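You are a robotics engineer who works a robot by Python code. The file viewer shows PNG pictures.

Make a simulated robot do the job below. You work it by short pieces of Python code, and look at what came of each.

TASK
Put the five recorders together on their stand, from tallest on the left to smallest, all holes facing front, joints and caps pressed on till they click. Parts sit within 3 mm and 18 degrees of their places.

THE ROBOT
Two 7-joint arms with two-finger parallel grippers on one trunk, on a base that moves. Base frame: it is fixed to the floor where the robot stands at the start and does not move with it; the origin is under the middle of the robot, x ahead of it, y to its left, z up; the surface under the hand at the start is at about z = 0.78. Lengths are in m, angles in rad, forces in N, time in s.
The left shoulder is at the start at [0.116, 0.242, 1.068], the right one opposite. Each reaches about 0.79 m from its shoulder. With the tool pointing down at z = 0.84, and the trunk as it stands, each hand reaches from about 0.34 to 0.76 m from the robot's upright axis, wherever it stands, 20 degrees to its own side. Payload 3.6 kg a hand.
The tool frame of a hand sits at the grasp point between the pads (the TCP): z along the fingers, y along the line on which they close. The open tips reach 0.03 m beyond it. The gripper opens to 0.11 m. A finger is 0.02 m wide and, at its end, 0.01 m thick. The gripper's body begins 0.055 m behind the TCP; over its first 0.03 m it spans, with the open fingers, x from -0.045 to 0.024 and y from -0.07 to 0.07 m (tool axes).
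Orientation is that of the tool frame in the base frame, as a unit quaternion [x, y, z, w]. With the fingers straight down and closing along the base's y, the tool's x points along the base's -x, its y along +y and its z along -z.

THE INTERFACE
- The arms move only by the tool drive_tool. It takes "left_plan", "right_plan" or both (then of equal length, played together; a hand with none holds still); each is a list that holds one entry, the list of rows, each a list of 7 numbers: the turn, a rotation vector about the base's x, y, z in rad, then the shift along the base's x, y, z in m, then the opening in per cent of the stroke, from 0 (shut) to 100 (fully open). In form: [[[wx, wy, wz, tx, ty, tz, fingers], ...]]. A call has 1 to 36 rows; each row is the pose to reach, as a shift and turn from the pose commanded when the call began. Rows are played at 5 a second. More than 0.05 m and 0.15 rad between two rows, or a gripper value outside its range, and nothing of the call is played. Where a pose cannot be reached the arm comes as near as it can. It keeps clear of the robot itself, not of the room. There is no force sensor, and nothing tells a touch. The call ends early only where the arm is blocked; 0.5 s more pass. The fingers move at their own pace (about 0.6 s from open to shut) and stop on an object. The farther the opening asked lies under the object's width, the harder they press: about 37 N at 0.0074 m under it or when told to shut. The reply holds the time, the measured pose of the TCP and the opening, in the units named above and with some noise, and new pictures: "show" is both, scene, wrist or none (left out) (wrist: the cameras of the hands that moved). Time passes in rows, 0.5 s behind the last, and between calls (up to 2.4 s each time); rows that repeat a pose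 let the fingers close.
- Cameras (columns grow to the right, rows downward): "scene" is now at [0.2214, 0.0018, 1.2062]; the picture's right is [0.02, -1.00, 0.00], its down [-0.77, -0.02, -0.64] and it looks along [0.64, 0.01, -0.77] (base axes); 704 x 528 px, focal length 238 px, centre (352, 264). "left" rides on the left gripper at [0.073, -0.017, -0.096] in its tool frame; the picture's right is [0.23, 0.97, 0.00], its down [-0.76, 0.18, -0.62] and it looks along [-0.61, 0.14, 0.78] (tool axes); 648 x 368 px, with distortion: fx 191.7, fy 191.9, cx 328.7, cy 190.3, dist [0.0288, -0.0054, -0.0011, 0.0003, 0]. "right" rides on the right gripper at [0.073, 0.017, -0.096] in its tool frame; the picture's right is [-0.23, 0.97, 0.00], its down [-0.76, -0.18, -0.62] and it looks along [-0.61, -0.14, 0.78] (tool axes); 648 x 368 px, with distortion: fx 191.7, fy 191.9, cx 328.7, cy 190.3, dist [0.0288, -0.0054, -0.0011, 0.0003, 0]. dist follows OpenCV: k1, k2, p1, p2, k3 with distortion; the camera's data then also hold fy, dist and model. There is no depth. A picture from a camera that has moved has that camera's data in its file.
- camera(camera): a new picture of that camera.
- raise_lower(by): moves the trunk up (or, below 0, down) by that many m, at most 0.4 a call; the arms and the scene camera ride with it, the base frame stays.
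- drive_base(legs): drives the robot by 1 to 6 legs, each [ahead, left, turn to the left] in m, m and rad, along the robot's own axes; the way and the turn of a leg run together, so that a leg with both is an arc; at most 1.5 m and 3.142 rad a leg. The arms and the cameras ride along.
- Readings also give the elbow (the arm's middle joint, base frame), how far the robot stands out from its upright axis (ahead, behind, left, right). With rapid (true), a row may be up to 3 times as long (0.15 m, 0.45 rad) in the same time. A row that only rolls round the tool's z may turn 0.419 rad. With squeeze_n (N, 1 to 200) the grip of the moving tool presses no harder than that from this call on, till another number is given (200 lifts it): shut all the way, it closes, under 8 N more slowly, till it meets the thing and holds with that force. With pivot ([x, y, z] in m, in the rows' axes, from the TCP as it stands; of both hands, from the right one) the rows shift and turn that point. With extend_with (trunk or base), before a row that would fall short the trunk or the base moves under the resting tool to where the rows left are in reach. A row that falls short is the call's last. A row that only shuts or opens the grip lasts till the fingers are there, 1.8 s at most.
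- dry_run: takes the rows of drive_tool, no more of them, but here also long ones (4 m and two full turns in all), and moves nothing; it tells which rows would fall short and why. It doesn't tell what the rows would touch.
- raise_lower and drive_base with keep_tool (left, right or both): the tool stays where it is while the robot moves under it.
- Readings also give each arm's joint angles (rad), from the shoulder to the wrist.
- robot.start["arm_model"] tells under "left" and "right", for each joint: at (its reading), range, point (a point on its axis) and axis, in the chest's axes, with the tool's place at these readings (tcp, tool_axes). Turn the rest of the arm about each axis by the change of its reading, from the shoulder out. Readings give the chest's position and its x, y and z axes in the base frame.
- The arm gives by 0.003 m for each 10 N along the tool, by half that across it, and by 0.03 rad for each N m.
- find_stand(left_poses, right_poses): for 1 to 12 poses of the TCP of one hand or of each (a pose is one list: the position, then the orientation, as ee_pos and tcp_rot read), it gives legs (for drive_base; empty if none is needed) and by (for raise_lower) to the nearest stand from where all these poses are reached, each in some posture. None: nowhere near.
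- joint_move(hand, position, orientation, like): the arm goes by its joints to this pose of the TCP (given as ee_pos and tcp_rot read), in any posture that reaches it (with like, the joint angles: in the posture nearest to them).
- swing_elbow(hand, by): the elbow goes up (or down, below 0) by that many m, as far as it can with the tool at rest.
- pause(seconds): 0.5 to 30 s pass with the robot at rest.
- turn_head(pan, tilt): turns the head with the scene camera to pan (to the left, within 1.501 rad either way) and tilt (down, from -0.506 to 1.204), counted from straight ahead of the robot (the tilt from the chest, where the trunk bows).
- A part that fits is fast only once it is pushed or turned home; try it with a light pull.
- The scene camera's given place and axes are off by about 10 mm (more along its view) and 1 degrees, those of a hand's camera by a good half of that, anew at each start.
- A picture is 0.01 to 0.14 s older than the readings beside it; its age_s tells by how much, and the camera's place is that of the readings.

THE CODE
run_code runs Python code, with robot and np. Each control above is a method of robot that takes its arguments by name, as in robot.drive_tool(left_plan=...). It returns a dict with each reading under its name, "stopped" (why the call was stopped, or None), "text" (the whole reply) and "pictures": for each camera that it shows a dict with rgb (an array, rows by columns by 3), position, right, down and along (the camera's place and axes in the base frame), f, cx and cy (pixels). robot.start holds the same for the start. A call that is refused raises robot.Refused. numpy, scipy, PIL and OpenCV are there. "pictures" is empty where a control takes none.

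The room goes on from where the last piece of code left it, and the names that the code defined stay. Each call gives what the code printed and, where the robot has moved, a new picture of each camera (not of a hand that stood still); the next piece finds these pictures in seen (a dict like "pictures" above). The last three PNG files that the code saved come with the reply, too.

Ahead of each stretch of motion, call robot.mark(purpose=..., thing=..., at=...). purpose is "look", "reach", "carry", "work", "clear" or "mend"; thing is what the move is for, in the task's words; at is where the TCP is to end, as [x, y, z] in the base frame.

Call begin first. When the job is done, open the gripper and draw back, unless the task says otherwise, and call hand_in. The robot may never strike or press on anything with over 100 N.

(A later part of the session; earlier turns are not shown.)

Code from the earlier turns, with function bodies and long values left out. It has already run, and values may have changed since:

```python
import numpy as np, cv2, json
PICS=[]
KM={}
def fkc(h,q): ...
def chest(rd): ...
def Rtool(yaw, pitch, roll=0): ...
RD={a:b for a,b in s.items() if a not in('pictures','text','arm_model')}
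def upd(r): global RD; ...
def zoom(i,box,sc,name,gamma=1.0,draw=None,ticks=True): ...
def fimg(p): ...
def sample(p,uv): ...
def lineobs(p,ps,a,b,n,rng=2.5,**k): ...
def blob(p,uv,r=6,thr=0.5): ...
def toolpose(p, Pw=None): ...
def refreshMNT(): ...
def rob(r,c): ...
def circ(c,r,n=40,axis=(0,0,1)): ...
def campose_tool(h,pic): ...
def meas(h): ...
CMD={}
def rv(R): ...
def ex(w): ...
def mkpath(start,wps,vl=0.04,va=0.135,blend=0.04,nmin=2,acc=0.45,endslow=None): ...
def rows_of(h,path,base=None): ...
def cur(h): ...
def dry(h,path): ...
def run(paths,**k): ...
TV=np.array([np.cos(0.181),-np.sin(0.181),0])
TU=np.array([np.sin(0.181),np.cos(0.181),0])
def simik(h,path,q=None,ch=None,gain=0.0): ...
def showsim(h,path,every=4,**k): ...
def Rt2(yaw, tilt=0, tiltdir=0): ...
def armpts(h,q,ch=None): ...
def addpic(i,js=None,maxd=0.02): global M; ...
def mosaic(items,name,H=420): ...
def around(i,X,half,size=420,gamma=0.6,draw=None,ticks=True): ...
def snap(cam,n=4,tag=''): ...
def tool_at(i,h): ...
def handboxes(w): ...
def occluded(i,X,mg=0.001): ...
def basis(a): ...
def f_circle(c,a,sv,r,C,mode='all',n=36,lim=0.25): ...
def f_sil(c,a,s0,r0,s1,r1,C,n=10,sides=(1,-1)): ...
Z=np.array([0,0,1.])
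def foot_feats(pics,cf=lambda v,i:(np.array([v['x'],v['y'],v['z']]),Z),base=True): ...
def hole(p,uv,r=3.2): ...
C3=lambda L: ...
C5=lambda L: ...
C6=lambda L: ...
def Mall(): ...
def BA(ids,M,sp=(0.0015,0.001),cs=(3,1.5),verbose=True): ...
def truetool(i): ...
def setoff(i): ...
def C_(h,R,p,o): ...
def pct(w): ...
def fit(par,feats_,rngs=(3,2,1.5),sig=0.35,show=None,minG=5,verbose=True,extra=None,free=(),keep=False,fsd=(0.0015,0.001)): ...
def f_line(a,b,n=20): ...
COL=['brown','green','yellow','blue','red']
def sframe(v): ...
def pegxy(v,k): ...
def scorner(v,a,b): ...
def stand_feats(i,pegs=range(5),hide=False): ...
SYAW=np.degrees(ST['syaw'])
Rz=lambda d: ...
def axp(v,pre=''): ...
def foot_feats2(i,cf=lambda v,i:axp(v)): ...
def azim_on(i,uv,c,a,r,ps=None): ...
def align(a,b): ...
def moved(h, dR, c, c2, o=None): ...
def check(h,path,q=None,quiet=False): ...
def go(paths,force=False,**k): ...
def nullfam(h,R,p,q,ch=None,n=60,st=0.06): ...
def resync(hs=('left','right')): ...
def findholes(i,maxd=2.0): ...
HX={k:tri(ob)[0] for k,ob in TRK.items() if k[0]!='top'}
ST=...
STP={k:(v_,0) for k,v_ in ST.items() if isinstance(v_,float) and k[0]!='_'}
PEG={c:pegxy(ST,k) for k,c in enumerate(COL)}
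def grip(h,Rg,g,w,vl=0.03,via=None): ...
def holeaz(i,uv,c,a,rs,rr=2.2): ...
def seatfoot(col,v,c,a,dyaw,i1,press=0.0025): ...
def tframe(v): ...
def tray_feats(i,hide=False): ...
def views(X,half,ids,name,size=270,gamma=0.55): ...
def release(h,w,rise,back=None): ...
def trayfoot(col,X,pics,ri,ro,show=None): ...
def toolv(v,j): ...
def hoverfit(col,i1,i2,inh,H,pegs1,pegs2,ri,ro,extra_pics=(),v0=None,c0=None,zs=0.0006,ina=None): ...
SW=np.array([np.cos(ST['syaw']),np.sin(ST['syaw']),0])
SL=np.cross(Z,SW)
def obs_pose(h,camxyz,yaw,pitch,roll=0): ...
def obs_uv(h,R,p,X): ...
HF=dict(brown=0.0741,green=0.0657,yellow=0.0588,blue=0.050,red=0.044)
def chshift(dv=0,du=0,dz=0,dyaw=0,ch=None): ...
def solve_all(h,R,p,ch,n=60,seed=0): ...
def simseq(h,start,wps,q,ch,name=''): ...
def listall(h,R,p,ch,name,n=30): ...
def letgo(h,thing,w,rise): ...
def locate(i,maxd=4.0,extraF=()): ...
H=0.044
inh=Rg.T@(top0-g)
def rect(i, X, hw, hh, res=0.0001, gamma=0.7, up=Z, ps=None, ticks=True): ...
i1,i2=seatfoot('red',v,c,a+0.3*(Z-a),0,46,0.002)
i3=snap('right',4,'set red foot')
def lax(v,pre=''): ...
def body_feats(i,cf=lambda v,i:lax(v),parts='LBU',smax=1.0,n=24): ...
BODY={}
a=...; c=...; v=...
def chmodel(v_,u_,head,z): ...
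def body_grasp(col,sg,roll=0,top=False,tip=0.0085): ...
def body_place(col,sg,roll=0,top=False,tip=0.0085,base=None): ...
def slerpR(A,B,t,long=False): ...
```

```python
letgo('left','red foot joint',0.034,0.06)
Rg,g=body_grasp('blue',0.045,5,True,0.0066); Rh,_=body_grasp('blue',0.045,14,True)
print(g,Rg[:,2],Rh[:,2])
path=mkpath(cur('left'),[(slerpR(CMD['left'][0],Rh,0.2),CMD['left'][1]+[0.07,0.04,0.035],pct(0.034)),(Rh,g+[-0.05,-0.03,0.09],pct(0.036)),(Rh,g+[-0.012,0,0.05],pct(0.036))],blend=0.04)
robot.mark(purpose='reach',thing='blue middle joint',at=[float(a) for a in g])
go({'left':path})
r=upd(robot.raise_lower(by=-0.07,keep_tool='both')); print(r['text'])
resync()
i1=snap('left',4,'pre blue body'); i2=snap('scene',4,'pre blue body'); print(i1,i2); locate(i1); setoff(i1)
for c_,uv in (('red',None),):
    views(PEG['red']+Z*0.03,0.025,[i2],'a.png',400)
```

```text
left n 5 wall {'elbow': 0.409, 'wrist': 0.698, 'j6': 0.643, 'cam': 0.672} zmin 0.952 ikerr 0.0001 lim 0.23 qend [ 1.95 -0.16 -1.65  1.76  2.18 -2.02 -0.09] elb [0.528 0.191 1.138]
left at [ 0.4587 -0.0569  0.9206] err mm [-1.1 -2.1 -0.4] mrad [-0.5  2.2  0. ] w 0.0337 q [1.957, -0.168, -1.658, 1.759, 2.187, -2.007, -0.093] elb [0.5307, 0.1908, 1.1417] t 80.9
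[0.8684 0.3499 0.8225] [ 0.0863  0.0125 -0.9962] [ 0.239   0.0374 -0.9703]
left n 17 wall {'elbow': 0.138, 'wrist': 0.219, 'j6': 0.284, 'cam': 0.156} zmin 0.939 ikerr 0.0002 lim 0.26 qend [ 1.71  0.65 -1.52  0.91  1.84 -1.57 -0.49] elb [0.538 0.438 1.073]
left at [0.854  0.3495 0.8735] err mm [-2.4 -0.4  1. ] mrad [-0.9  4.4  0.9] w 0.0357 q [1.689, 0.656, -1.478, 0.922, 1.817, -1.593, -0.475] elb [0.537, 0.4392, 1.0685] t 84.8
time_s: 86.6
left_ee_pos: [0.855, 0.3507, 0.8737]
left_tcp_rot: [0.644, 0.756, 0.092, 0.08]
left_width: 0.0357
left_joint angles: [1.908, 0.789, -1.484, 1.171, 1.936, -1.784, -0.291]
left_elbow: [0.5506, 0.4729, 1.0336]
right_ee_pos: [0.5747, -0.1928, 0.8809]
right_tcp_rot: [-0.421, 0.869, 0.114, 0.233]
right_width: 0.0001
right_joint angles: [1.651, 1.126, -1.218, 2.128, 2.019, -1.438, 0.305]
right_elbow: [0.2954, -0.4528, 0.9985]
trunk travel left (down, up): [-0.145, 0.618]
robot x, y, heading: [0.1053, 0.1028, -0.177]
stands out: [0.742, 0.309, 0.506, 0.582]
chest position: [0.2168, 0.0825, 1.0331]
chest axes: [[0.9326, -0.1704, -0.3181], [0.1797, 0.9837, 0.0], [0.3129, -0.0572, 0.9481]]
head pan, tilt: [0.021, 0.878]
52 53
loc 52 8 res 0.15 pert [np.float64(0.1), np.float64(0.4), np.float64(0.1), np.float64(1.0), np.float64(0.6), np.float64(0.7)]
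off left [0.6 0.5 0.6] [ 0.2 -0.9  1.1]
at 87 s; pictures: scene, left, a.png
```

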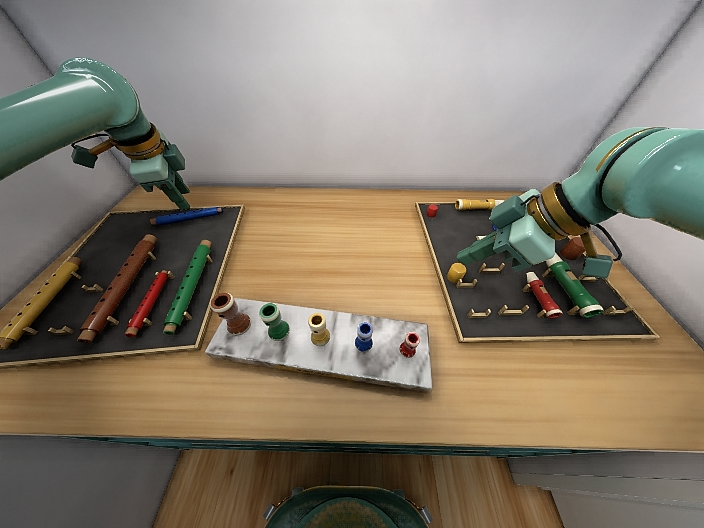

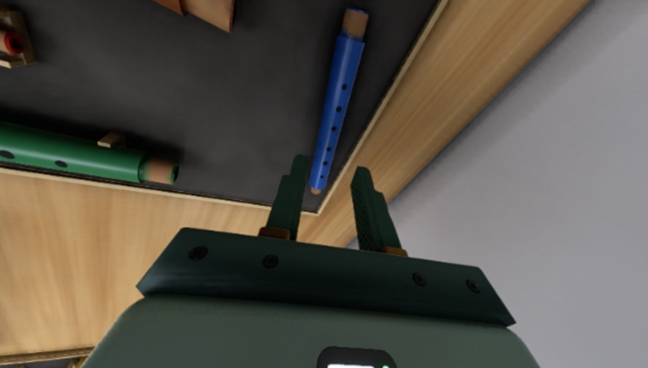

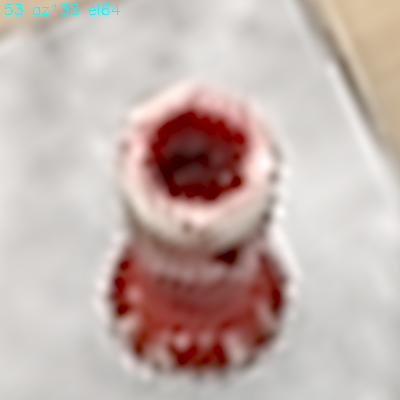

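```python
def refit_body(col,pics,free=(),show=None):
    v=BODY[col]; par={k:(v[k],0.002 if k in'xyz' else 0.01 if k in('yaw','pit') else 0.0003) for k in('x','y','z','yaw','pit','L','r0','r1','t0','t1','q0','q1')}
    return fit(par,sum([body_feats(i) for i in pics],[]),free=free,keep=True,show=show)
v1=refit_body('blue',[52])
BODY['blue']=refit_body('blue',[52,44,9,7,6],free=(52,),show=('a.png',400,[52])); setoff(52)
Rg,g=body_grasp('blue',0.045,5,True,0.0062); print(g)
grip('left',Rg,g,0.031,vl=0.02)
i1=snap('left',4,'grip blue body'); print(i1)
zoom(i1,(270,0,400,250),4,'b.png',0.6);
```

```text
x=0.8777(0.2) y=0.3058(0.3) z=0.7996(0.5) yaw=1.7335(3.0) pit=-0.0016(8.1) L=0.1289(0.3) r0=0.0093(0.1) r1=0.0099(0.1) t0=0.0112(0.3) t1=0.0140(0.2) q0=0.0056(0.2) q1=0.0077(0.1)
 res {52: (89, 0.12)}
x=0.8776(0.1) y=0.3061(0.2) z=0.7996(0.2) yaw=1.7325(0.6) pit=-0.0021(1.7) L=0.1288(0.2) r0=0.0093(0.1) r1=0.0101(0.1) t0=0.0111(0.2) t1=0.0142(0.1) q0=0.0056(0.1) q1=0.0077(0.1)
 res {52: (89, 0.13), 44: (86, 0.12), 9: (84, 0.19), 7: (89, 0.17), 6: (91, 0.28)}
 pert {52: [np.float64(0.2), np.float64(0.0), np.float64(-0.1), np.float64(-0.0), np.float64(0.4), np.float64(0.1)]}
off left [0.5 0.9 0.6] [ 0.4 -0.8  1. ]
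[0.8683 0.3503 0.8232]
left n 7 wall {'elbow': 0.131, 'wrist': 0.207, 'j6': 0.27, 'cam': 0.149} zmin 0.892 ikerr 0.0000 lim 0.78 qend [ 1.83  0.62 -1.48  0.81  2.02 -1.81 -0.47] elb [0.572 0.424 1.013]
left at [0.8672 0.3507 0.8218] err mm [-0.5  1.3 -0.8] mrad [ 2.7  0.8 -2.5] w 0.0175 q [1.826, 0.616, -1.461, 0.803, 2.012, -1.822, -0.475] elb [0.5705, 0.4234, 1.0109] t 88.7
54
at 89 s; pictures: scene, left, a.png, b.png
```

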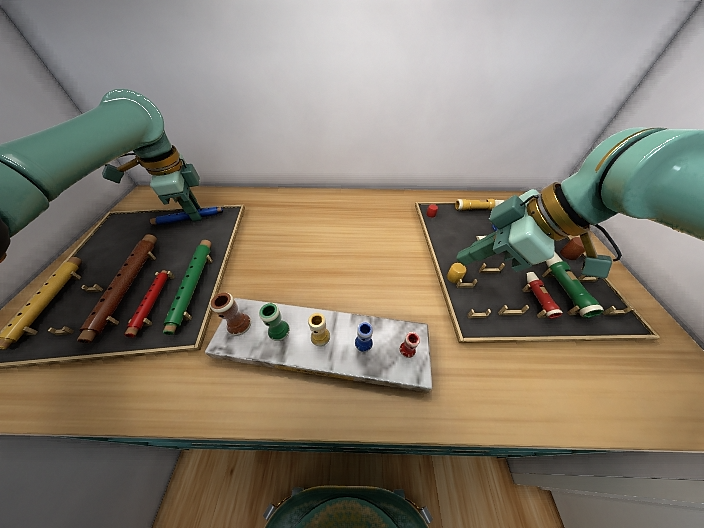

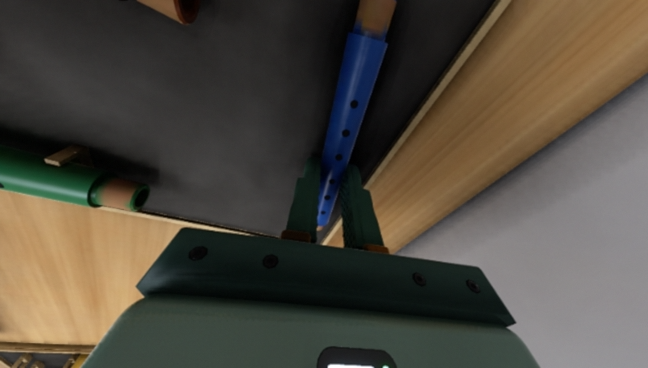

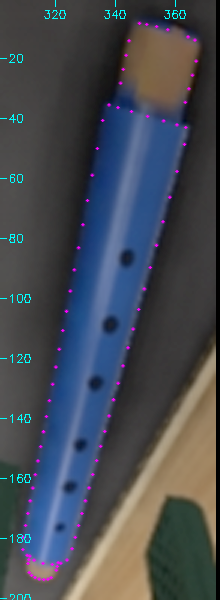

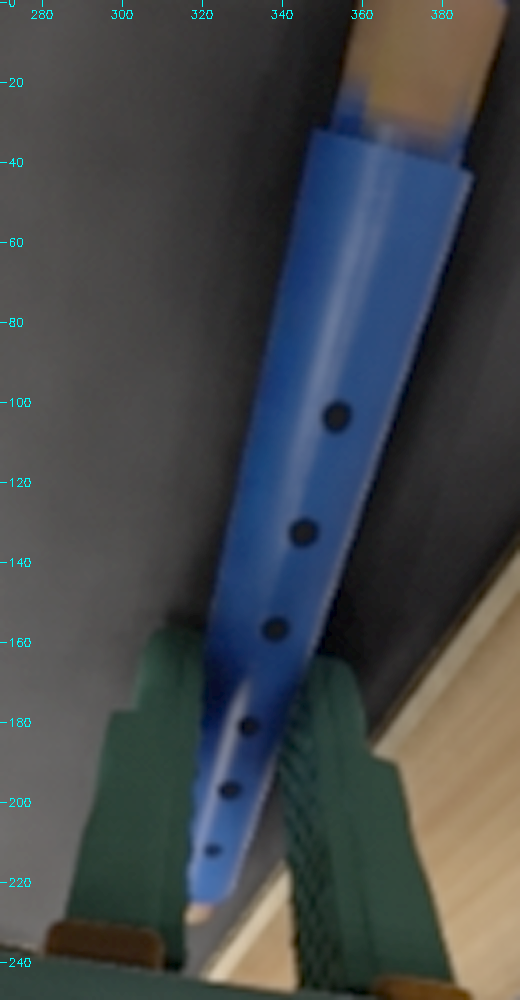

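```python
Rt,tt=toolpose(PICS[54]); 
def inhand_body(col,i,c0,a0,show=None,parts='LBU'):
    v=BODY[col]; par={k:(v[k],0) for k in('L','r0','r1','t0','t1','q0','q1')}
    sg=np.sign(a0[0]); par.update(x=(c0[0],0.002),y=(c0[1],0.0004),z=(c0[2],0.002),ay=(0,0.008),az=(0,0.02))
    def cf(v,i):
        Rt,tt=truetool(i); a=np.array([sg,v['ay'],v['az']]); return tt+Rt@np.array([v['x'],v['y'],v['z']]),Rt@a/np.linalg.norm(a)
    v=fit(par,body_feats(i,cf,parts),show=show); a=np.array([sg,v['ay'],v['az']]); return np.array([v['x'],v['y'],v['z']]),a/np.linalg.norm(a)
cI,aI=inhand_body('blue',54,np.array([-0.045,0,0.0238]),np.array([1.,0,0]),('a.png',400))
Rl,pl=body_place('blue',0.045,5,True,0.0062)
print(np.degrees(np.linalg.norm(rv(Rl@CMD['left'][0].T))))
for back,z_ in((0.15,1.033),(0.17,1.033),(0.12,1.12)):
    ch=chmodel(0.085-back,0.12,-10.2,z_); print('BACK',back,z_)
    st=cur('left'); q=np.array(RD['left_joint angles']); Rm_=slerpR(st[0],Rl,0.3); mid=np.array([0.78,0.27,0.95])
    st,q=simseq('left',st,[(st[0],st[1]+Z*0.05,0),(Rm_,mid,0)],q,chest(RD),'lift')
    st=(st[0],st[1]-TV*back,0)
    st,q=simseq('left',st,[(slerpR(Rm_,Rl,0.7),pl+[0.03,0.07,0.09],0),(Rl,pl+Z*0.04,0),(Rl,pl,0)],q,ch,'blue place')
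    for col,top in(('red',True),('yellow',False),('green',False),('brown',False)):
        Rp,pk=body_grasp(col,0.055,5,top); Rl2,pl2=body_place(col,0.055,5,top)
        st,q=simseq('left',st,[(st[0],st[1]-st[0][:,2]*0.05+Z*0.03,0),(slerpR(st[0],Rp,0.6),(st[1]+pk)/2+Z*0.13-SW*0.03,0),(Rp,pk+Z*0.1,0),(Rp,pk,0)],q,ch,' %s pick'%col)
        st,q=simseq('left',st,[(Rp,pk+Z*0.1,0),(slerpR(Rp,Rl2,0.5),(pl2+pk)/2+Z*0.13,0),(Rl2,pl2+Z*0.06,0),(Rl2,pl2,0)],q,ch,' %s place'%col)
```

```text
x=-0.0458(0.1) y=0.0001(0.1) z=0.0228(0.4) ay=-0.0041(1.6) az=0.0057(5.6)
 res {54: (50, 0.11)}
136.7616378395868
BACK 0.15 1.033
lift n 9 err 0.0001 wall 0.119 elbz 1.02 lim j4 0.70 dqmax 0.21 [ 2.07  0.83 -1.55  1.81  1.79 -2.02 -0.12] [0.54 0.48 1.07]
blue place n 16 err 0.0002 wall 0.121 elbz 1.06 lim j4 0.20 dqmax 0.14 [ 2.06  0.05 -2.18  2.21  0.91 -2.43 -0.03] [0.44 0.28 1.06]
 red pick n 28 err 0.1432 wall 0.101 elbz 1.04 lim j3 0.00 dqmax 1.28 [ 2.28  0.75 -2.26  1.4  -1.71  1.54 -2.97] [0.39 0.5  1.1 ]
 red place n 28 err 0.2276 wall 0.081 elbz 0.86 lim j7 0.02 dqmax 0.61 [ 1.31  0.82 -0.94  2.44 -2.84  1.08  0.09] [0.37 0.52 0.91]
 yellow pick n 27 err 0.2252 wall 0.035 elbz 0.79 lim j4 0.02 dqmax 0.41 [ 1.71  1.25 -1.02  1.48 -2.19  1.86 -2.82] [0.32 0.59 1.02]
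 yellow place n 19 err 0.1804 wall 0.032 elbz 1.02 lim j7 0.02 dqmax 0.30 [ 1.93  0.83 -1.33  2.43 -2.71  1.46 -2.3 ] [0.39 0.51 1.04]
 green pick n 18 err 0.1482 wall 0.108 elbz 1.04 lim j7 0.01 dqmax 0.95 [ 2.4   0.64 -2.47  1.45 -1.3   1.24 -2.91] [0.4  0.47 1.13]
 green place n 18 err 0.1185 wall 0.118 elbz 1.14 lim j1 0.00 dqmax 0.32 [ 2.64  0.75 -2.21  2.41 -2.78  1.13 -1.68] [0.35 0.5  1.18]
 brown pick n 18 err 0.1172 wall 0.043 elbz 1.01 lim j7 0.01 dqmax 1.01 [ 2.43  1.01 -2.34  1.55 -1.67  1.4  -2.99] [0.34 0.56 1.1 ]
 brown place n 18 err 0.1245 wall 0.047 elbz 1.11 lim j7 0.01 dqmax 0.28 [ 2.68  1.14 -2.18  2.41 -2.65  0.89 -1.97] [0.3  0.59 1.12]
BACK 0.17 1.033
lift n 9 err 0.0001 wall 0.119 elbz 1.02 lim j4 0.70 dqmax 0.21 [ 2.07  0.83 -1.55  1.81  1.79 -2.02 -0.12] [0.54 0.48 1.07]
blue place n 16 err 0.0002 wall 0.121 elbz 1.06 lim j4 0.25 dqmax 0.14 [ 2.04  0.09 -2.16  2.16  0.78 -2.29 -0.16] [0.42 0.3  1.06]
 red pick n 28 err 0.1183 wall 0.108 elbz 1.05 lim j3 0.01 dqmax 1.14 [ 2.28  0.68 -2.32  1.32 -1.64  1.48 -2.98] [0.38 0.48 1.11]
 red place n 28 err 0.2241 wall 0.088 elbz 0.86 lim j7 0.01 dqmax 0.63 [ 1.33  0.76 -0.96  2.35 -2.78  1.04  0.02] [0.36 0.5  0.91]
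 yellow pick n 27 err 0.2217 wall 0.039 elbz 0.78 lim j4 0.04 dqmax 0.60 [ 2.05  1.36 -1.47  1.59 -2.06  1.71 -2.9 ] [0.29 0.61 1.05]
 yellow place n 19 err 0.1638 wall 0.038 elbz 1.05 lim j7 0.02 dqmax 0.23 [ 2.02  0.8  -1.44  2.36 -2.69  1.38 -2.25] [0.38 0.51 1.06]
 green pick n 18 err 0.1460 wall 0.104 elbz 1.06 lim j7 0.01 dqmax 0.33 [ 2.13  0.73 -2.    1.33 -1.72  1.55 -2.96] [0.39 0.49 1.07]
 green place n 18 err 0.1235 wall 0.095 elbz 1.08 lim j7 0.01 dqmax 0.30 [ 2.66  0.83 -2.22  2.34 -2.81  1.   -1.68] [0.32 0.53 1.17]
 brown pick n 18 err 0.1259 wall 0.048 elbz 0.99 lim j7 0.02 dqmax 0.78 [ 2.4   1.2  -1.94  1.72 -1.98  1.73 -2.98] [0.28 0.6  1.08]
 brown place n 18 err 0.1188 wall 0.041 elbz 1.04 lim j7 0.01 dqmax 0.30 [ 2.    1.23 -1.5   2.35 -2.64  0.94 -2.25] [0.29 0.6  1.04]
BACK 0.12 1.12
lift n 9 err 0.0001 wall 0.119 elbz 1.02 lim j4 0.70 dqmax 0.21 [ 2.07  0.83 -1.55  1.81  1.79 -2.02 -0.12] [0.54 0.48 1.07]
blue place n 16 err 0.0001 wall 0.135 elbz 1.09 lim j3 0.22 dqmax 0.11 [ 1.75 -0.02 -2.35  2.01  0.74 -2.4   0.05] [0.42 0.26 1.09]
 red pick n 28 err 0.0001 wall 0.078 elbz 1.07 lim j3 0.00 dqmax 0.83 [ 2.05  0.62 -2.45  1.29 -1.5   1.22 -2.91] [0.41 0.46 1.16]
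 red place n 28 err 0.2256 wall 0.091 elbz 0.87 lim j7 0.03 dqmax 0.91 [ 0.76  0.58 -0.74  2.2  -2.78  0.92 -0.4 ] [0.31 0.47 0.9 ]
 yellow pick n 27 err 0.2246 wall 0.042 elbz 0.82 lim j7 0.01 dqmax 0.63 [ 1.48  1.17 -1.36  1.38 -2.24  1.58 -2.99] [0.31 0.59 1.08]
 yellow place n 19 err 0.1786 wall 0.027 elbz 1.08 lim j7 0.01 dqmax 0.38 [ 1.79  0.92 -1.57  2.36 -2.7   1.04 -2.18] [0.37 0.54 1.12]
 green pick n 18 err 0.1758 wall 0.079 elbz 1.11 lim j5 0.06 dqmax 0.33 [ 1.82  0.74 -1.96  1.35 -1.78  1.37 -2.87] [0.4  0.49 1.11]
 green place n 18 err 0.1629 wall 0.070 elbz 1.12 lim j7 0.10 dqmax 0.30 [ 1.96  1.04 -1.78  2.29 -2.66  0.84 -2.11] [0.35 0.56 1.14]
 brown pick n 18 err 0.1613 wall 0.047 elbz 1.09 lim j7 0.01 dqmax 0.30 [ 1.7   1.01 -1.76  1.39 -1.97  1.43 -2.99] [0.35 0.56 1.09]
 brown place n 18 err 0.1402 wall 0.034 elbz 1.10 lim j7 0.01 dqmax 0.81 [ 1.77  1.21 -1.6   2.34 -2.73  0.9  -2.18] [0.31 0.6  1.11]
at 89 s; pictures: a.png
```

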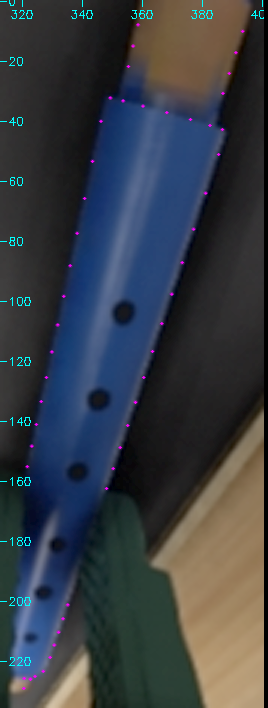

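```python
HT_=dict(HF)   # standing height of each recorder above the stand
RAD=dict(brown=0.016,green=0.0145,yellow=0.013,blue=0.0115,red=0.0105)
def yprR(Ra,ya,Rb,yb,t):
    ea=rv(Rtool(*ya).T@Ra); eb=rv(Rtool(*yb).T@Rb); y=np.array(ya)*(1-t)+np.array(yb)*t
    return Rtool(*y)@ex(ea*(1-t)+eb*t)
def flow(start,ya,Rb,yb,pts,o=None,sub=6,**k):
    """pts: list of (position, turn progress[, opening]); turn by yaw/pitch/roll from start to Rb"""
    W=[]; p0,t0,o0=np.array(start[1]),0.,start[2]
    for e in pts:
        p1,t1=np.array(e[0],float),e[1]; o1=e[2] if len(e)>2 else o0
        for s_ in np.arange(1,sub+1)/sub: W.append((yprR(start[0],ya,Rb,yb,t0+(t1-t0)*s_),p0+(p1-p0)*s_,o0+(o1-o0)*s_))
        p0,t0,o0=p1,t1,o1
    return mkpath(start,W,**k)
def segdist(a,b,c,d,n=12):
    P=np.linspace(a,b,n); e=d-c; t=np.clip((P-c)@e/(e@e+1e-12),0,1); return np.linalg.norm(P-c-t[:,None]*e,axis=1).min()
def caps(h,q,ch,w,held=None):
    p,R,pts,axs=fkc(h,q); a6=axs[5]*np.sign(-axs[5]@R[:,2]); W=lambda X: ch[0]@X+ch[1]; T=lambda *x: W(p+R@np.array(x))
    C={'upper':(W(pts[1]),W(pts[3]),0.062),'fore':(W(pts[3]),W(pts[5]),0.05),'j6':(W(pts[5]),W(pts[5]+0.08*a6),0.05),'neck':(T(0,0,-0.19),T(0,0,-0.13),0.048),
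       'body':(T(0,-0.05,-0.08),T(0,0.05,-0.08),0.03),'back':(T(-0.025,-0.01,-0.075),T(-0.025,0.01,-0.075),0.026),'cam':(T(0.085,0,-0.105),T(0.07,0,-0.15),0.032)}
    for sg in(1,-1):
        C['f%d'%sg]=(T(0,sg*(w/2+0.009),-0.05),T(0,sg*(w/2+0.009),-0.005),0.012); C['t%d'%sg]=(T(0,sg*(w/2+0.005),0),T(0,sg*(w/2+0.005),0.022),0.009)
    if held is not None: C['held']=(T(*held[0]),T(*held[1]),held[2])
    return C
def clear(h,path,held=None,skip=(),q=None,ch=None,other=True,quiet=False):
    ch=chest(RD) if ch is None else ch; o=simik(h,path,q,ch); best={}; oh='right' if h=='left' else 'left'
    OC=caps(oh,np.array(RD[oh+'_joint angles']),chest(RD),RD[oh+'_width']) if other else {}
    for n,((qq,el,e),row) in enumerate(zip(o,path)):
        w=max(row[2]/100*0.11,2*held[2] if held is not None else 0)
        for k,(a,b,r) in caps(h,qq,ch,w,held).items():
            for col in COL:
                if col in skip and k in('held','f1','f-1','t1','t-1'): continue
                d=segdist(a,b,PEG[col],PEG[col]+Z*(HT_[col]-RAD[col]*0.5))-r-RAD[col]
                if d<best.get('rec',(9,))[0]: best['rec']=(round(float(d),3),k,col,n)
            for k2,(c_,d_,r2) in OC.items():
                d=segdist(a,b,c_,d_,6)-r-r2
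                if d<best.get('arm',(9,))[0]: best['arm']=(round(float(d),3),k,k2,n)
            if k not in('held','t1','t-1','f1','f-1'):
                P=np.linspace(a,b,6); m=P@TV>0.352-r
                if m.any():
                    d=P[m,2].min()-r-0.78
                    if d<best.get('table',(9,))[0]: best['table']=(round(float(d),3),k,n)
            d=(0.757-max(a@TU,b@TU) if h=='left' else 0.475+min(a@TU,b@TU))-r
            if d<best.get('wall',(9,))[0]: best['wall']=(round(float(d),3),k,n)
    Q=np.array([a[0] for a in o]); lim=np.minimum(Q-KM[h]['rng'][:,0],KM[h]['rng'][:,1]-Q).min(0)
    if not quiet: print(h,'n',len(path),best,'err %.4f'%max(a[2] for a in o),'lim j%d %.2f'%(lim.argmin()+1,lim.min()),'dq %.2f'%np.abs(np.diff(Q,axis=0)).max(),np.round(Q[-1],2),np.round(o[-1][1],2))
    return path[-1],Q[-1]
def heldbody(col,sg,top,tip):
    v=BODY[col]; s_=1 if top else -1; z=0.03-tip; return ((-s_*(sg+v['t0']-0.005),0,z),(s_*(v['L']+v['t1']-sg-0.005),0,z),v['r1'])
keepHT=dict(HT_)
for back,z_ in((0.15,1.033),(0.12,1.12)):
    HT_=dict(keepHT); ch=chmodel(0.085-back,0.12,-10.2,z_); print('BACK',back,z_); hb=heldbody('blue',0.045,True,0.0066)
    st=cur('left'); ya=(-23,0,58); yb=(-23,90,180); ym=(-23,31.5,100.7); Rm_=yprR(st[0],ya,Rl,yb,0.35); mid=np.array([0.78,0.25,0.95])
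    st,q=clear('left',flow(st,ya,Rm_,ym,[(st[1]+Z*0.05,0.1),(mid,1)]),hb)
    st=(st[0],st[1]-TV*back,0)
    st,q=clear('left',flow(st,ym,Rl,yb,[(pl+[0.02,0.05,0.09],0.75),(pl+Z*0.04,1),(pl,1)]),hb,('blue',),q,ch,False); HT_['blue']+=0.143; last='blue'
    for col,top,sg in(('red',True,0.04),('yellow',False,0.058),('green',False,0.058),('brown',False,0.058)):
        Rp,pk=body_grasp(col,sg,0,top); Rl2,pl2=body_place(col,sg,0,top); yp=(-4,0,0); hb=heldbody(col,sg,top,0.0085)
        st=(st[0],st[1],32); b0=st[1]-st[0][:,2]*0.045
        st,q=clear('left',flow(st,yb,Rp,yp,[(b0,0),(b0+SL*0.08+Z*0.05,0.25),(pk+Z*0.12-SL*0.05,0.9),(pk+Z*0.05,1),(pk,1)]),None,(last,),q,ch,False)
        yb=(SYAW,90,180 if top else 0); st=(st[0],st[1],0)
        st,q=clear('left',flow(st,yp,Rl2,yb,[(pk+Z*0.07,0.05),((pl2+pk)/2+Z*0.12-SW*0.04,0.55),(pl2+Z*0.05+SL*0.05-SW*0.03,0.95),(pl2+Z*0.025,1),(pl2,1)]),hb,(col,),q,ch,False); HT_[col]+=BODY[col]['L']+BODY[col]['t1']; last=col
HT_=dict(keepHT)
```

```text
BACK 0.15 1.033
left n 10 {'rec': (0.172, 'body', 'brown', 9), 'arm': (0.359, 'upper', 'upper', 0), 'table': (0.096, 'body', 0), 'wall': (0.09, 'upper', 9)} err 0.0001 lim j4 0.68 dq 0.18 [ 1.88  0.98 -1.3   1.84  1.75 -1.59 -0.65] [0.52 0.52 1.03]
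left n 16 {'rec': (0.044, 'f-1', 'yellow', 15), 'wall': (0.09, 'upper', 0), 'table': (0.067, 'back', 15)} err 0.0001 lim j4 0.11 dq 0.12 [ 1.76  0.21 -1.94  2.21  0.57 -2.33 -0.47] [0.44 0.33 0.97]
left n 32 {'rec': (0.008, 't-1', 'brown', 17), 'table': (-0.015, 'upper', 7), 'wall': (0.202, 'body', 30)} err 0.0541 lim j4 0.01 dq 0.22 [ 1.47 -0.25  0.85  1.3   0.13 -2.64  0.45] [0.4  0.24 0.92]
left n 31 {'rec': (0.004, 't1', 'blue', 25), 'table': (-0.023, 'upper', 24), 'wall': (0.202, 'body', 0)} err 0.0407 lim j6 0.05 dq 0.15 [ 1.4  -0.   -1.69  1.95  0.32 -2.3  -0.82] [0.39 0.27 0.88]
left n 31 {'rec': (0.019, 't1', 'blue', 7), 'table': (-0.03, 'upper', 4), 'wall': (0.022, 'body', 30)} err 0.0436 lim j2 0.03 dq 0.21 [ 1.57  0.13  1.04  1.07 -0.08 -2.4  -0.  ] [0.43 0.36 0.94]
left n 18 {'rec': (0.02, 'held', 'green', 13), 'table': (0.01, 'upper', 7), 'wall': (0.022, 'body', 1)} err 0.0545 lim j4 0.00 dq 0.46 [ 0.88  0.34 -1.09  2.34 -0.15 -1.69  1.49] [0.31 0.39 0.78]
left n 17 {'rec': (0.026, 't-1', 'blue', 0), 'wall': (0.251, 'upper', 2), 'table': (-0.002, 'upper', 10)} err 0.0693 lim j2 0.01 dq 0.44 [ 1.39 -0.39  0.74  1.43  0.29 -2.8   0.66] [0.38 0.2  0.9 ]
left n 16 {'rec': (0.017, 'held', 'brown', 12), 'table': (0.001, 'upper', 5), 'wall': (0.218, 'upper', 15)} err 0.0514 lim j2 0.00 dq 0.48 [ 0.67  0.44 -0.78  2.45 -0.11 -1.44  1.24] [0.27 0.44 0.76]
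left n 17 {'rec': (0.025, 't-1', 'yellow', 0), 'wall': (0.143, 'body', 16), 'table': (0.013, 'upper', 9)} err 0.0566 lim j4 0.02 dq 0.65 [ 1.53 -0.2   1.01  1.35 -0.11 -2.5   0.14] [0.41 0.25 0.93]
left n 16 {'rec': (0.026, 't-1', 'green', 15), 'table': (-0.001, 'upper', 7), 'wall': (0.143, 'body', 0)} err 0.0491 lim j4 0.00 dq 0.52 [ 0.32 -0.38  0.01  2.5   0.47 -1.15 -0.16] [0.14 0.22 0.74]
BACK 0.12 1.12
left n 10 {'rec': (0.172, 'body', 'brown', 9), 'arm': (0.359, 'upper', 'upper', 0), 'table': (0.096, 'body', 0), 'wall': (0.09, 'upper', 9)} err 0.0001 lim j4 0.68 dq 0.18 [ 1.88  0.98 -1.3   1.84  1.75 -1.59 -0.65] [0.52 0.52 1.03]
left n 16 {'rec': (0.044, 'f-1', 'yellow', 15), 'wall': (0.101, 'upper', 2), 'table': (0.067, 'back', 15)} err 0.0001 lim j4 0.18 dq 0.13 [ 1.38  0.24 -1.98  2.01  0.17 -2.11 -0.6 ] [0.41 0.34 0.98]
left n 32 {'rec': (0.025, 't-1', 'brown', 17), 'table': (0.067, 'back', 0), 'wall': (0.153, 'upper', 25)} err 0.0001 lim j4 0.05 dq 0.11 [ 1.13  0.6  -0.64  1.18  1.7  -2.26  1.18] [0.37 0.46 0.97]
left n 31 {'rec': (0.004, 't1', 'blue', 25), 'wall': (0.145, 'upper', 5), 'table': (0.054, 'back', 30)} err 0.0002 lim j4 0.13 dq 0.17 [ 1.36 -0.06 -1.99  1.75  0.41 -2.3  -0.44] [0.39 0.25 0.98]
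left n 31 {'rec': (0.019, 't1', 'blue', 7), 'table': (0.054, 'back', 0), 'wall': (0.022, 'body', 30)} err 0.0002 lim j4 0.08 dq 0.16 [ 1.06  0.74 -0.26  0.95  1.48 -2.22  0.66] [0.35 0.51 0.98]
left n 18 {'rec': (0.025, 'held', 'brown', 12), 'wall': (0.022, 'body', 1), 'table': (0.022, 'cam', 17)} err 0.0250 lim j4 0.01 dq 0.41 [ 0.21  0.09 -0.72  2.15 -0.66 -0.91  1.05] [0.14 0.35 0.8 ]
left n 17 {'rec': (0.026, 't-1', 'blue', 0), 'wall': (0.264, 'body', 15), 'table': (0.022, 'cam', 0)} err 0.0345 lim j4 0.01 dq 0.31 [ 1.03 -0.21  0.47  1.33  0.58 -2.64  0.78] [0.35 0.25 0.92]
left n 16 {'rec': (0.023, 'held', 'brown', 11), 'table': (0.029, 'cam', 15), 'wall': (0.264, 'body', 0)} err 0.0103 lim j2 0.01 dq 0.35 [ 0.1   0.11 -0.46  2.25 -0.39 -0.74  0.73] [0.12 0.37 0.8 ]
left n 17 {'rec': (0.024, 't-1', 'yellow', 0), 'wall': (0.143, 'body', 16), 'table': (0.029, 'cam', 0)} err 0.0228 lim j2 0.00 dq 0.42 [ 1.08 -0.    0.63  1.25  0.53 -2.57  0.5 ] [0.38 0.32 0.93]
left n 16 {'rec': (0.026, 't-1', 'green', 15), 'table': (0.037, 'cam', 15), 'wall': (0.143, 'body', 0)} err 0.0124 lim j2 0.00 dq 0.33 [ 0.03 -0.37  0.06  2.31  0.61 -0.76 -0.5 ] [0.08 0.24 0.82]
at 89 s; pictures: none, as the robot has not moved
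```

```python
Rl,pl=body_place('blue',0.0458,5,True,0.0072); hb=heldbody('blue',0.045,True,0.0066)
st=cur('left'); Rm_=slerpR(st[0],Rl,0.35); mid=np.array([0.78,0.24,0.96])
path=mkpath(st,[(st[0],st[1]+Z*0.05,0),(Rm_,mid,0)],blend=0.04); clear('left',path,hb)
robot.mark(purpose='carry',thing='blue middle joint',at=[float(a) for a in pl])
go({'left':path})
r=upd(robot.raise_lower(by=0.11,keep_tool='both')); print(r['text'] if 'short' in r['text'] else '')
r=upd(robot.drive_base(legs=[[-0.11,0,0]],keep_tool='right')); print(r['text'])
resync()
```

```text
left n 10 {'rec': (0.156, 'body', 'brown', 9), 'arm': (0.359, 'upper', 'upper', 0), 'table': (0.096, 'body', 0), 'wall': (0.135, 'upper', 6)} err 0.0001 lim j4 0.68 dq 0.20 [ 2.09  0.76 -1.57  1.83  1.73 -2.03 -0.12] [0.55 0.46 1.07]
left n 10 wall {'elbow': 0.132, 'wrist': 0.207, 'j6': 0.269, 'cam': 0.149} zmin 0.9 ikerr 0.0001 lim 0.68 qend [ 2.09  0.76 -1.57  1.83  1.73 -2.03 -0.12] elb [0.551 0.465 1.074]
left at [0.7824 0.2403 0.9603] err mm [2.4 0.3 0.3] mrad [-2.7  1.4  1.9] w 0.0175 q [2.089, 0.759, -1.564, 1.82, 1.731, -2.03, -0.127] elb [0.5484, 0.4636, 1.0758] t 91.1

time_s: 96.1
left_ee_pos: [0.6724, 0.2609, 0.9611]
left_tcp_rot: [0.79, 0.513, 0.325, 0.083]
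left_width: 0.0175
left_joint angles: [1.751, 0.682, -1.655, 1.639, 1.395, -1.723, -0.243]
left_elbow: [0.4115, 0.4708, 1.1336]
right_ee_pos: [0.5725, -0.1924, 0.8798]
right_tcp_rot: [-0.421, 0.869, 0.115, 0.233]
right_width: 0.0001
right_joint angles: [1.395, 0.723, -1.276, 1.347, 1.932, -1.297, -0.204]
right_elbow: [0.2384, -0.3569, 1.0568]
trunk travel left (down, up): [-0.256, 0.507]
robot x, y, heading: [-0.0022, 0.1253, -0.183]
stands out: [0.676, 0.324, 0.484, 0.5]
chest position: [0.0616, 0.1097, 1.1424]
chest axes: [[0.9659, -0.1764, -0.1896], [0.1797, 0.9837, 0.0], [0.1865, -0.0341, 0.9819]]
head pan, tilt: [0.021, 0.878]
at 96 s; pictures: scene, left
```

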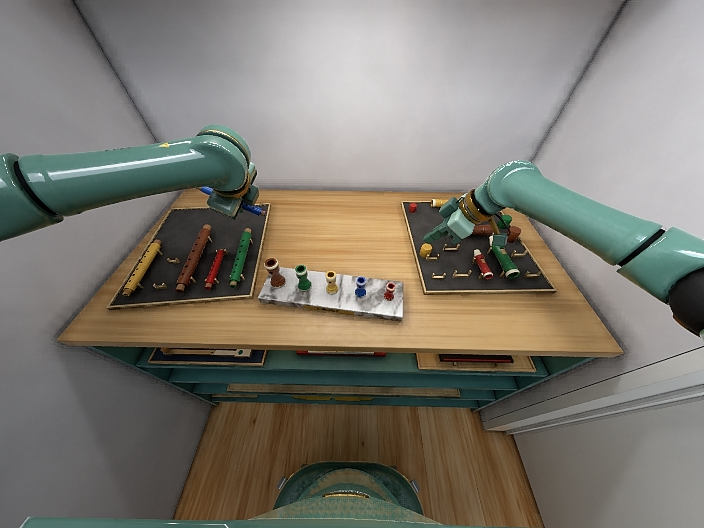

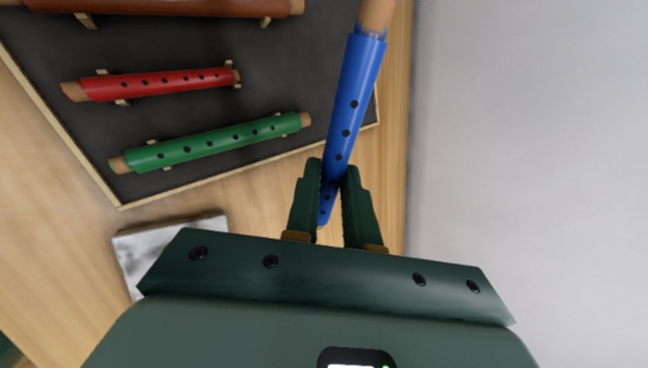

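```python
st=cur('left'); ph=pl+Z*(BODY['blue']['t0']+0.008)
path=mkpath(st,[(slerpR(st[0],Rl,0.8),ph+[0.02,0.06,0.07],0),(Rl,ph+Z*0.02,0),(Rl,ph,0)],blend=0.035,endslow=0.3); clear('left',path,hb,('blue',))
print(dry('left',path+[(Rl,pl-Z*0.01,0)]))
go({'left':path})
def look3(tag):
    ids=[snap(c_,4,tag) for c_ in('left','scene','right')]; print(ids); return ids
iL,iS,iR=look3('hover blue body')
T0=PEG['blue']+Z*HF['blue']
mosaic([rect(iL,T0+Z*0.01,0.025,0.04),rect(iR,T0+Z*0.01,0.025,0.04)],'a.png');
```

```text
left n 15 {'rec': (0.046, 'held', 'yellow', 11), 'arm': (0.156, 't1', 'body', 13), 'table': (0.087, 'back', 14), 'wall': (0.159, 'upper', 0)} err 0.0001 lim j3 0.26 dq 0.11 [ 1.68  0.03 -2.31  2.    0.66 -2.38 -0.03] [0.43 0.28 1.09]
every row is in reach
left n 15 wall {'elbow': 0.156, 'wrist': 0.389, 'j6': 0.398, 'cam': 0.31} zmin 0.863 ikerr 0.0001 lim 0.26 qend [ 1.68  0.03 -2.31  2.    0.66 -2.38 -0.03] elb [0.426 0.276 1.094]
left at [0.4613 0.0176 0.9163] err mm [-1.4 -1.2 -1.3] mrad [ 1.1 -0.6 -5.3] w 0.0175 q [1.662, 0.04, -2.29, 2.004, 0.628, -2.368, -0.066] elb [0.4266, 0.2818, 1.0888] t 99.6
[55, 56, 57]
at 100 s; pictures: scene, left, a.png
```

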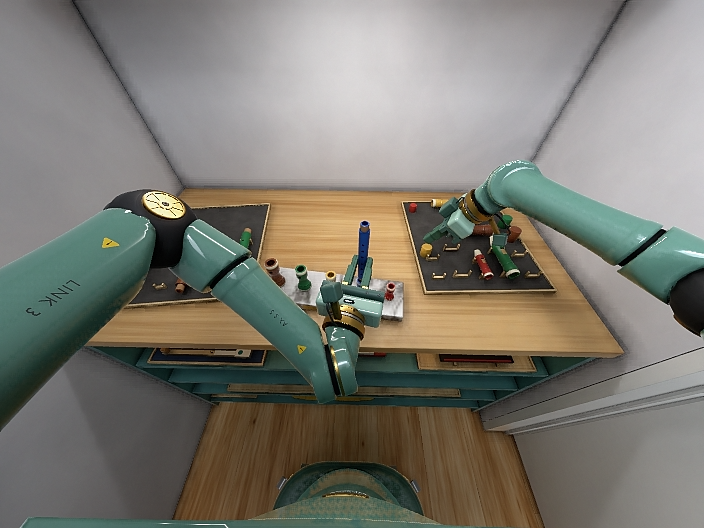

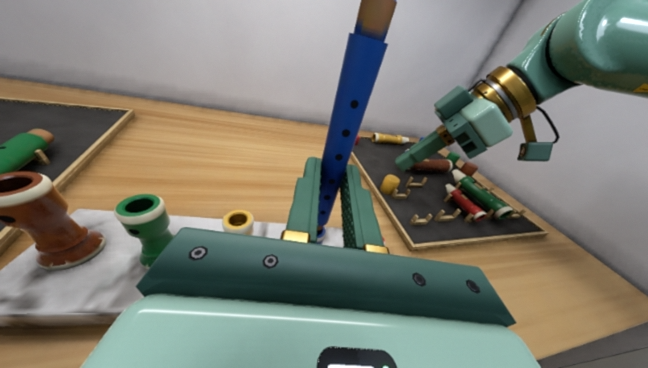

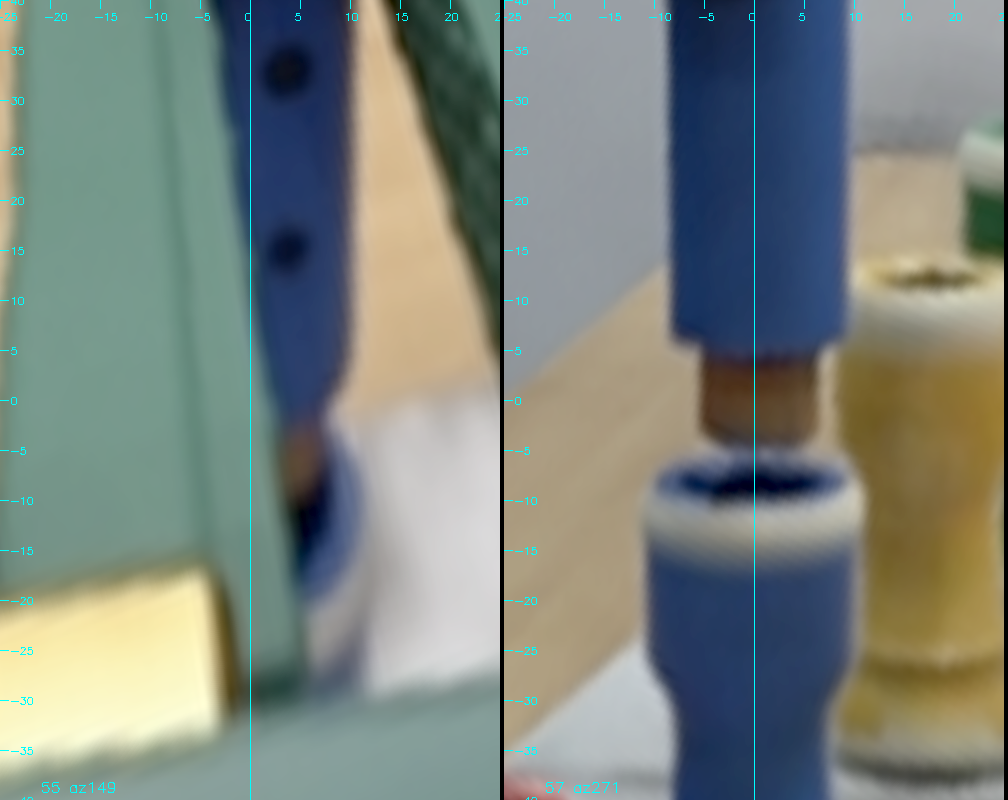

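```python
PROF={}
for c_ in COL:
    H=HF[c_]; ro=dict(brown=0.015,green=0.0136,yellow=0.0124,blue=0.0111,red=0.0098)[c_]; ri=dict(brown=0.0087,green=0.0083,yellow=0.0074,blue=0.0066,red=0.006)[c_]; hr=dict(brown=0.0058,green=0.006,yellow=0.005,blue=0.0048,red=0.0042)[c_]
    PROF['foot',c_]=dict(sil=[(-0.29*H,ro*0.955,-0.15*H,ro*0.955,6),(-0.0035,ro,-0.002,ro,2),(-0.66*H,ro*0.735,-0.48*H,ro*0.69,5)],rings=[(0,ri,'all'),(-hr,ro*0.98,'near')])
    v=BODY[c_]; L=v['L']; rr=lambda s_: v['r0']+(v['r1']-v['r0'])*s_/L
    PROF['body',c_]=dict(sil=[(0.003,rr(0.003),L-0.003,rr(L-0.003),40),(-v['t0']*0.65,v['q0'],-v['t0']*0.3,v['q0'],4),(L+v['t1']*0.25,v['q1'],L+v['t1']*0.75,v['q1'],5)],rings=[(0,v['r0'],'near'),(L,v['r1'],'near')])
def part_feats(i,key,pre,par,cf=None,srange=(-1,1),hide=False):
    P=PROF[key]; F=[]; cf=cf or (lambda v,i:axp(v,pre))
    for n,(s0,r0,s1,r1,m) in enumerate(P['sil']):
        a_,b_=max(s0,srange[0]),min(s1,srange[1])
        if b_<=a_: continue
        ra=r0+(r1-r0)*(a_-s0)/(s1-s0); rb=r0+(r1-r0)*(b_-s0)/(s1-s0); nm='_%sr%d'%(pre,n); par[nm]=(0,0.0003); mm=max(2,int(m*(b_-a_)/(s1-s0)))
        F.append((i,lambda v,C,i,q=(a_,ra,b_,rb,mm),nm=nm:f_sil(*cf(v,i),q[0],q[1]+v[nm],q[2],q[3]+v[nm],C,q[4]),{'hide':hide}))
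    for n,(s_,r,mode) in enumerate(P['rings']):
        if not srange[0]<=s_<=srange[1]: continue
        nm='_%sc%d'%(pre,n); par[nm]=(0,0.0002)
        F.append((i,lambda v,C,i,q=(s_,r,mode),nm=nm:f_circle(*cf(v,i),q[0],q[1]+v[nm],C,q[2],20,0.5),{'hide':hide,'wt':0.5,'rs':0.7}))
    return F
def jointfit(up,lo,iH,others,cI,aI,lo_c,s_tip,lo_s=0.0,lo_range=(-1,1),up_range=(-1,1),show='a.png',zs=0.0008,xs=0.001,lo_a=Z,lo_sd=0.0008,fsd=(0.003,0.002),extraF=()):
    Rt,tt=truetool(iH); c0=tt+Rt@cI; a0=Rt@aI
    par=dict(ux=(c0[0],0.004),uy=(c0[1],0.004),uz=(c0[2],0.004),uax=(a0[0],0.03),uay=(a0[1],0.03),lx=(lo_c[0],lo_sd),ly=(lo_c[1],lo_sd),lz=(lo_c[2],0.001),lax=(lo_a[0],0.006),lay=(lo_a[1],0.006)); par.update(STP)
    F=list(extraF)
    for i in [iH]+list(others): F+=part_feats(i,up,'u',par,srange=up_range)+part_feats(i,lo,'l',par,srange=lo_range)
    def ex_(v):
        Rt,tt=toolv(v,iH); c,a=axp(v,'u'); sI=-(cI@aI); return np.r_[(Rt.T@(c+a*sI-tt)-(cI+aI*sI))/np.array([xs,0.0004,zs]),(Rt.T@a-aI)/0.015]
    v=fit(par,F,free=(iH,*others),keep=True,extra=ex_,show=(show,450) if show else None,fsd=fsd,verbose=False,rngs=(4,3,2,1.5))
    c,a=axp(v,'u'); cl,al=axp(v,'l'); T=cl+al*lo_s; d=c+a*s_tip-T; Rt,tt=truetool(iH)
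    print('tip-socket w,l,z mm',np.round(np.array([d@SW,d@SL,d[2]])*1000,2),'tilt up mrad',np.round(np.array([a@SW,a@SL])*1000,1),'tilt lo',np.round(np.array([al@SW,al@SL])*1000,1),'sd',np.round([v['sd'][k]*1000 for k in('ux','uy','uz','uax','uay')],1))
    print(' lower-peg',np.round(np.array([(T-PEG[lo[1]])@SW,(T-PEG[lo[1]])@SL,(T-PEG[lo[1]])[2]])*1000,2),'inhand',Rt.T@(c-tt),Rt.T@a,'tool-cmd',np.round((tt-CMD[PICS[iH]['cam']][1])*1000,1))
    print(' pert',{i:[round(float(v['_%d_%d'%(i,k)])*1000,1) for k in range(6)] for i in [iH]+list(others)},'dr',{k[1:]:round(float(v[k])*1000,2) for k in v if k[:3] in('_ur','_lr')})
    return dict(c=c,a=a,T=T,al=al,d=d,v=v,cI=Rt.T@(c-tt),aI=Rt.T@a)
J=jointfit(('body','blue'),('foot','blue'),55,[57,56],cI,aI,T0,-BODY['blue']['t0'],extraF=stand_feats(57,[],True)+stand_feats(56,[],True))
```

```text
tip-socket w,l,z mm [ 1.88 -2.1   4.88] tilt up mrad [-2.6  0.5] tilt lo [-1.  -0.5] sd [0.2 0.5 0.3 5.8 4.2]
 lower-peg [-0.32  0.67 50.97] inhand [-0.0458 -0.0001  0.0235] [ 1.    -0.001 -0.003] tool-cmd [ 0.4 -1.6 -3. ]
 pert {55: [-0.3, 0.5, 0.2, 1.8, -0.4, -1.7], 57: [-3.6, 3.7, 0.2, 0.9, -0.3, -0.0], 56: [0.3, 0.6, -0.5, 0.4, -0.7, -1.3]} dr {'ur0': -0.47, 'ur1': 0.33, 'ur2': 0.03, 'lr0': -0.32, 'lr1': 0.03, 'lr2': -0.13}
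at 100 s; pictures: a.png
```

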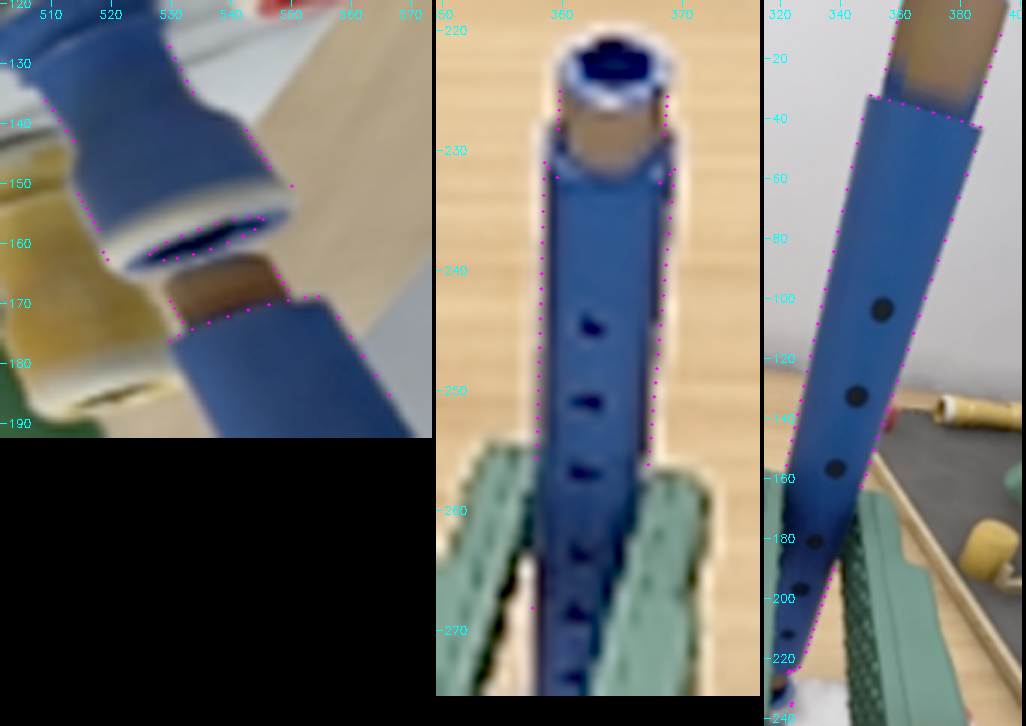

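```python
def neigh_feats(i,cols,par,hide=False):
    F=[]
    for c_ in cols:
        pre='n'+c_[:2]; T=FPOS.get(c_,PEG[c_]+Z*HF[c_]); par.update({pre+'x':(T[0],0.0004),pre+'y':(T[1],0.0004),pre+'z':(T[2],0.0004),pre+'ax':(0,0),pre+'ay':(0,0)})
        F+=part_feats(i,('foot',c_),pre,par,hide=hide)
    return F
FPOS={}
def jointfit(up,lo,iH,others,cI,aI,lo_c,s_tip,lo_s=0.0,lo_range=(-1,1),up_range=(-1,1),show='a.png',zs=0.0008,xs=0.001,lo_a=Z,lo_sd=0.0008,fsd=(0.003,0.002),extraF=(),neigh=None,mg=0.0,showpics=None,sz=450,lo_ta=0.006):
    for i in [iH]+list(others): PICS[i].pop('fix',None)
    Rt,tt=truetool(iH); c0=tt+Rt@cI; a0=Rt@aI
    par=dict(ux=(c0[0],0.004),uy=(c0[1],0.004),uz=(c0[2],0.004),uax=(a0[0],0.03),uay=(a0[1],0.03),lx=(lo_c[0],lo_sd),ly=(lo_c[1],lo_sd),lz=(lo_c[2],0.001),lax=(lo_a[0],lo_ta),lay=(lo_a[1],lo_ta)); par.update(STP)
    F=list(extraF)
    for i in [iH]+list(others):
        F+=[(a,b,dict(o,mg=mg if i==iH else 0.001,wt=o.get('wt',1)*(0.5 if PICS[i]['cam']=='scene' else 1))) for a,b,o in part_feats(i,up,'u',par,srange=up_range)+part_feats(i,lo,'l',par,srange=lo_range)]
    for i,cols in (neigh or {}).items(): F+=neigh_feats(i,cols,par)
    def ex_(v):
        Rt,tt=toolv(v,iH); c,a=axp(v,'u'); sI=-(cI@aI); return np.r_[(Rt.T@(c+a*sI-tt)-(cI+aI*sI))/np.array([xs,0.0004,zs]),(Rt.T@a-aI)/0.015]
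    v=fit(par,F,free=(iH,*others),keep=True,extra=ex_,show=(show,sz,showpics or [iH]+list(others)) if show else None,fsd=fsd,verbose=False,rngs=(4,3,2,1.5))
    c,a=axp(v,'u'); cl,al=axp(v,'l'); T=cl+al*lo_s; d=c+a*s_tip-T; Rt,tt=truetool(iH)
    print('tip-socket w,l,z mm',np.round(np.array([d@SW,d@SL,d[2]])*1000,2),'tilt up mrad',np.round(np.array([a@SW,a@SL])*1000,1),'tilt lo',np.round(np.array([al@SW,al@SL])*1000,1),'sd',np.round([v['sd'][k]*1000 for k in('ux','uy','uz','uax','uay')],1))
    print(' lower-peg',np.round(np.array([(T-PEG[lo[1]])@SW,(T-PEG[lo[1]])@SL,(T-PEG[lo[1]])[2]])*1000,2),'inhand',Rt.T@(c-tt),Rt.T@a,'tool-cmd',np.round((tt-CMD[PICS[iH]['cam']][1])*1000,1))
    print(' pert',{i:[round(float(v['_%d_%d'%(i,k)])*1000,1) for k in range(6)] for i in [iH]+list(others)},'dr',{k[1:]:round(float(v[k])*1000,2) for k in v if k[:3] in('_ur','_lr')})
    return dict(c=c,a=a,T=T,al=al,d=d,v=v,cI=Rt.T@(c-tt),aI=Rt.T@a,iH=iH)
cI=np.array([-0.0458,0,0.0233])
J=jointfit(('body','blue'),('foot','blue'),55,[57,56],cI,aI,T0,-BODY['blue']['t0'],extraF=stand_feats(57,[],True)+stand_feats(56,[],True),neigh={55:['brown','green','yellow'],56:['brown','green','red'],57:['red']},mg=-0.0008,showpics=[55],sz=1400)
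mosaic([rect(55,J['T']+Z*0.003,0.016,0.02,0.00005),rect(57,J['T']+Z*0.003,0.016,0.02,0.00005)],'b.png');
```

```text
tip-socket w,l,z mm [ 1.16 -0.11  5.05] tilt up mrad [-1.1 -4.2] tilt lo [-1.7 -0.7] sd [0.2 0.3 0.4 6.2 4.2]
 lower-peg [-0.04 -0.12 51.39] inhand [-0.0459 -0.0001  0.0238] [ 1.     -0.0009 -0.0013] tool-cmd [-0.1 -0.5 -2.4]
 pert {55: [3.8, -0.9, 4.9, 1.0, -0.0, -0.9], 57: [-3.7, 2.3, -0.0, 0.7, -0.7, 0.3], 56: [-1.1, 1.0, 0.2, 0.5, 0.1, -0.9]} dr {'ur0': -0.43, 'ur1': 0.36, 'ur2': 0.06, 'lr0': -0.33, 'lr1': 0.15, 'lr2': -0.14}
at 100 s; pictures: a.png, b.png
```

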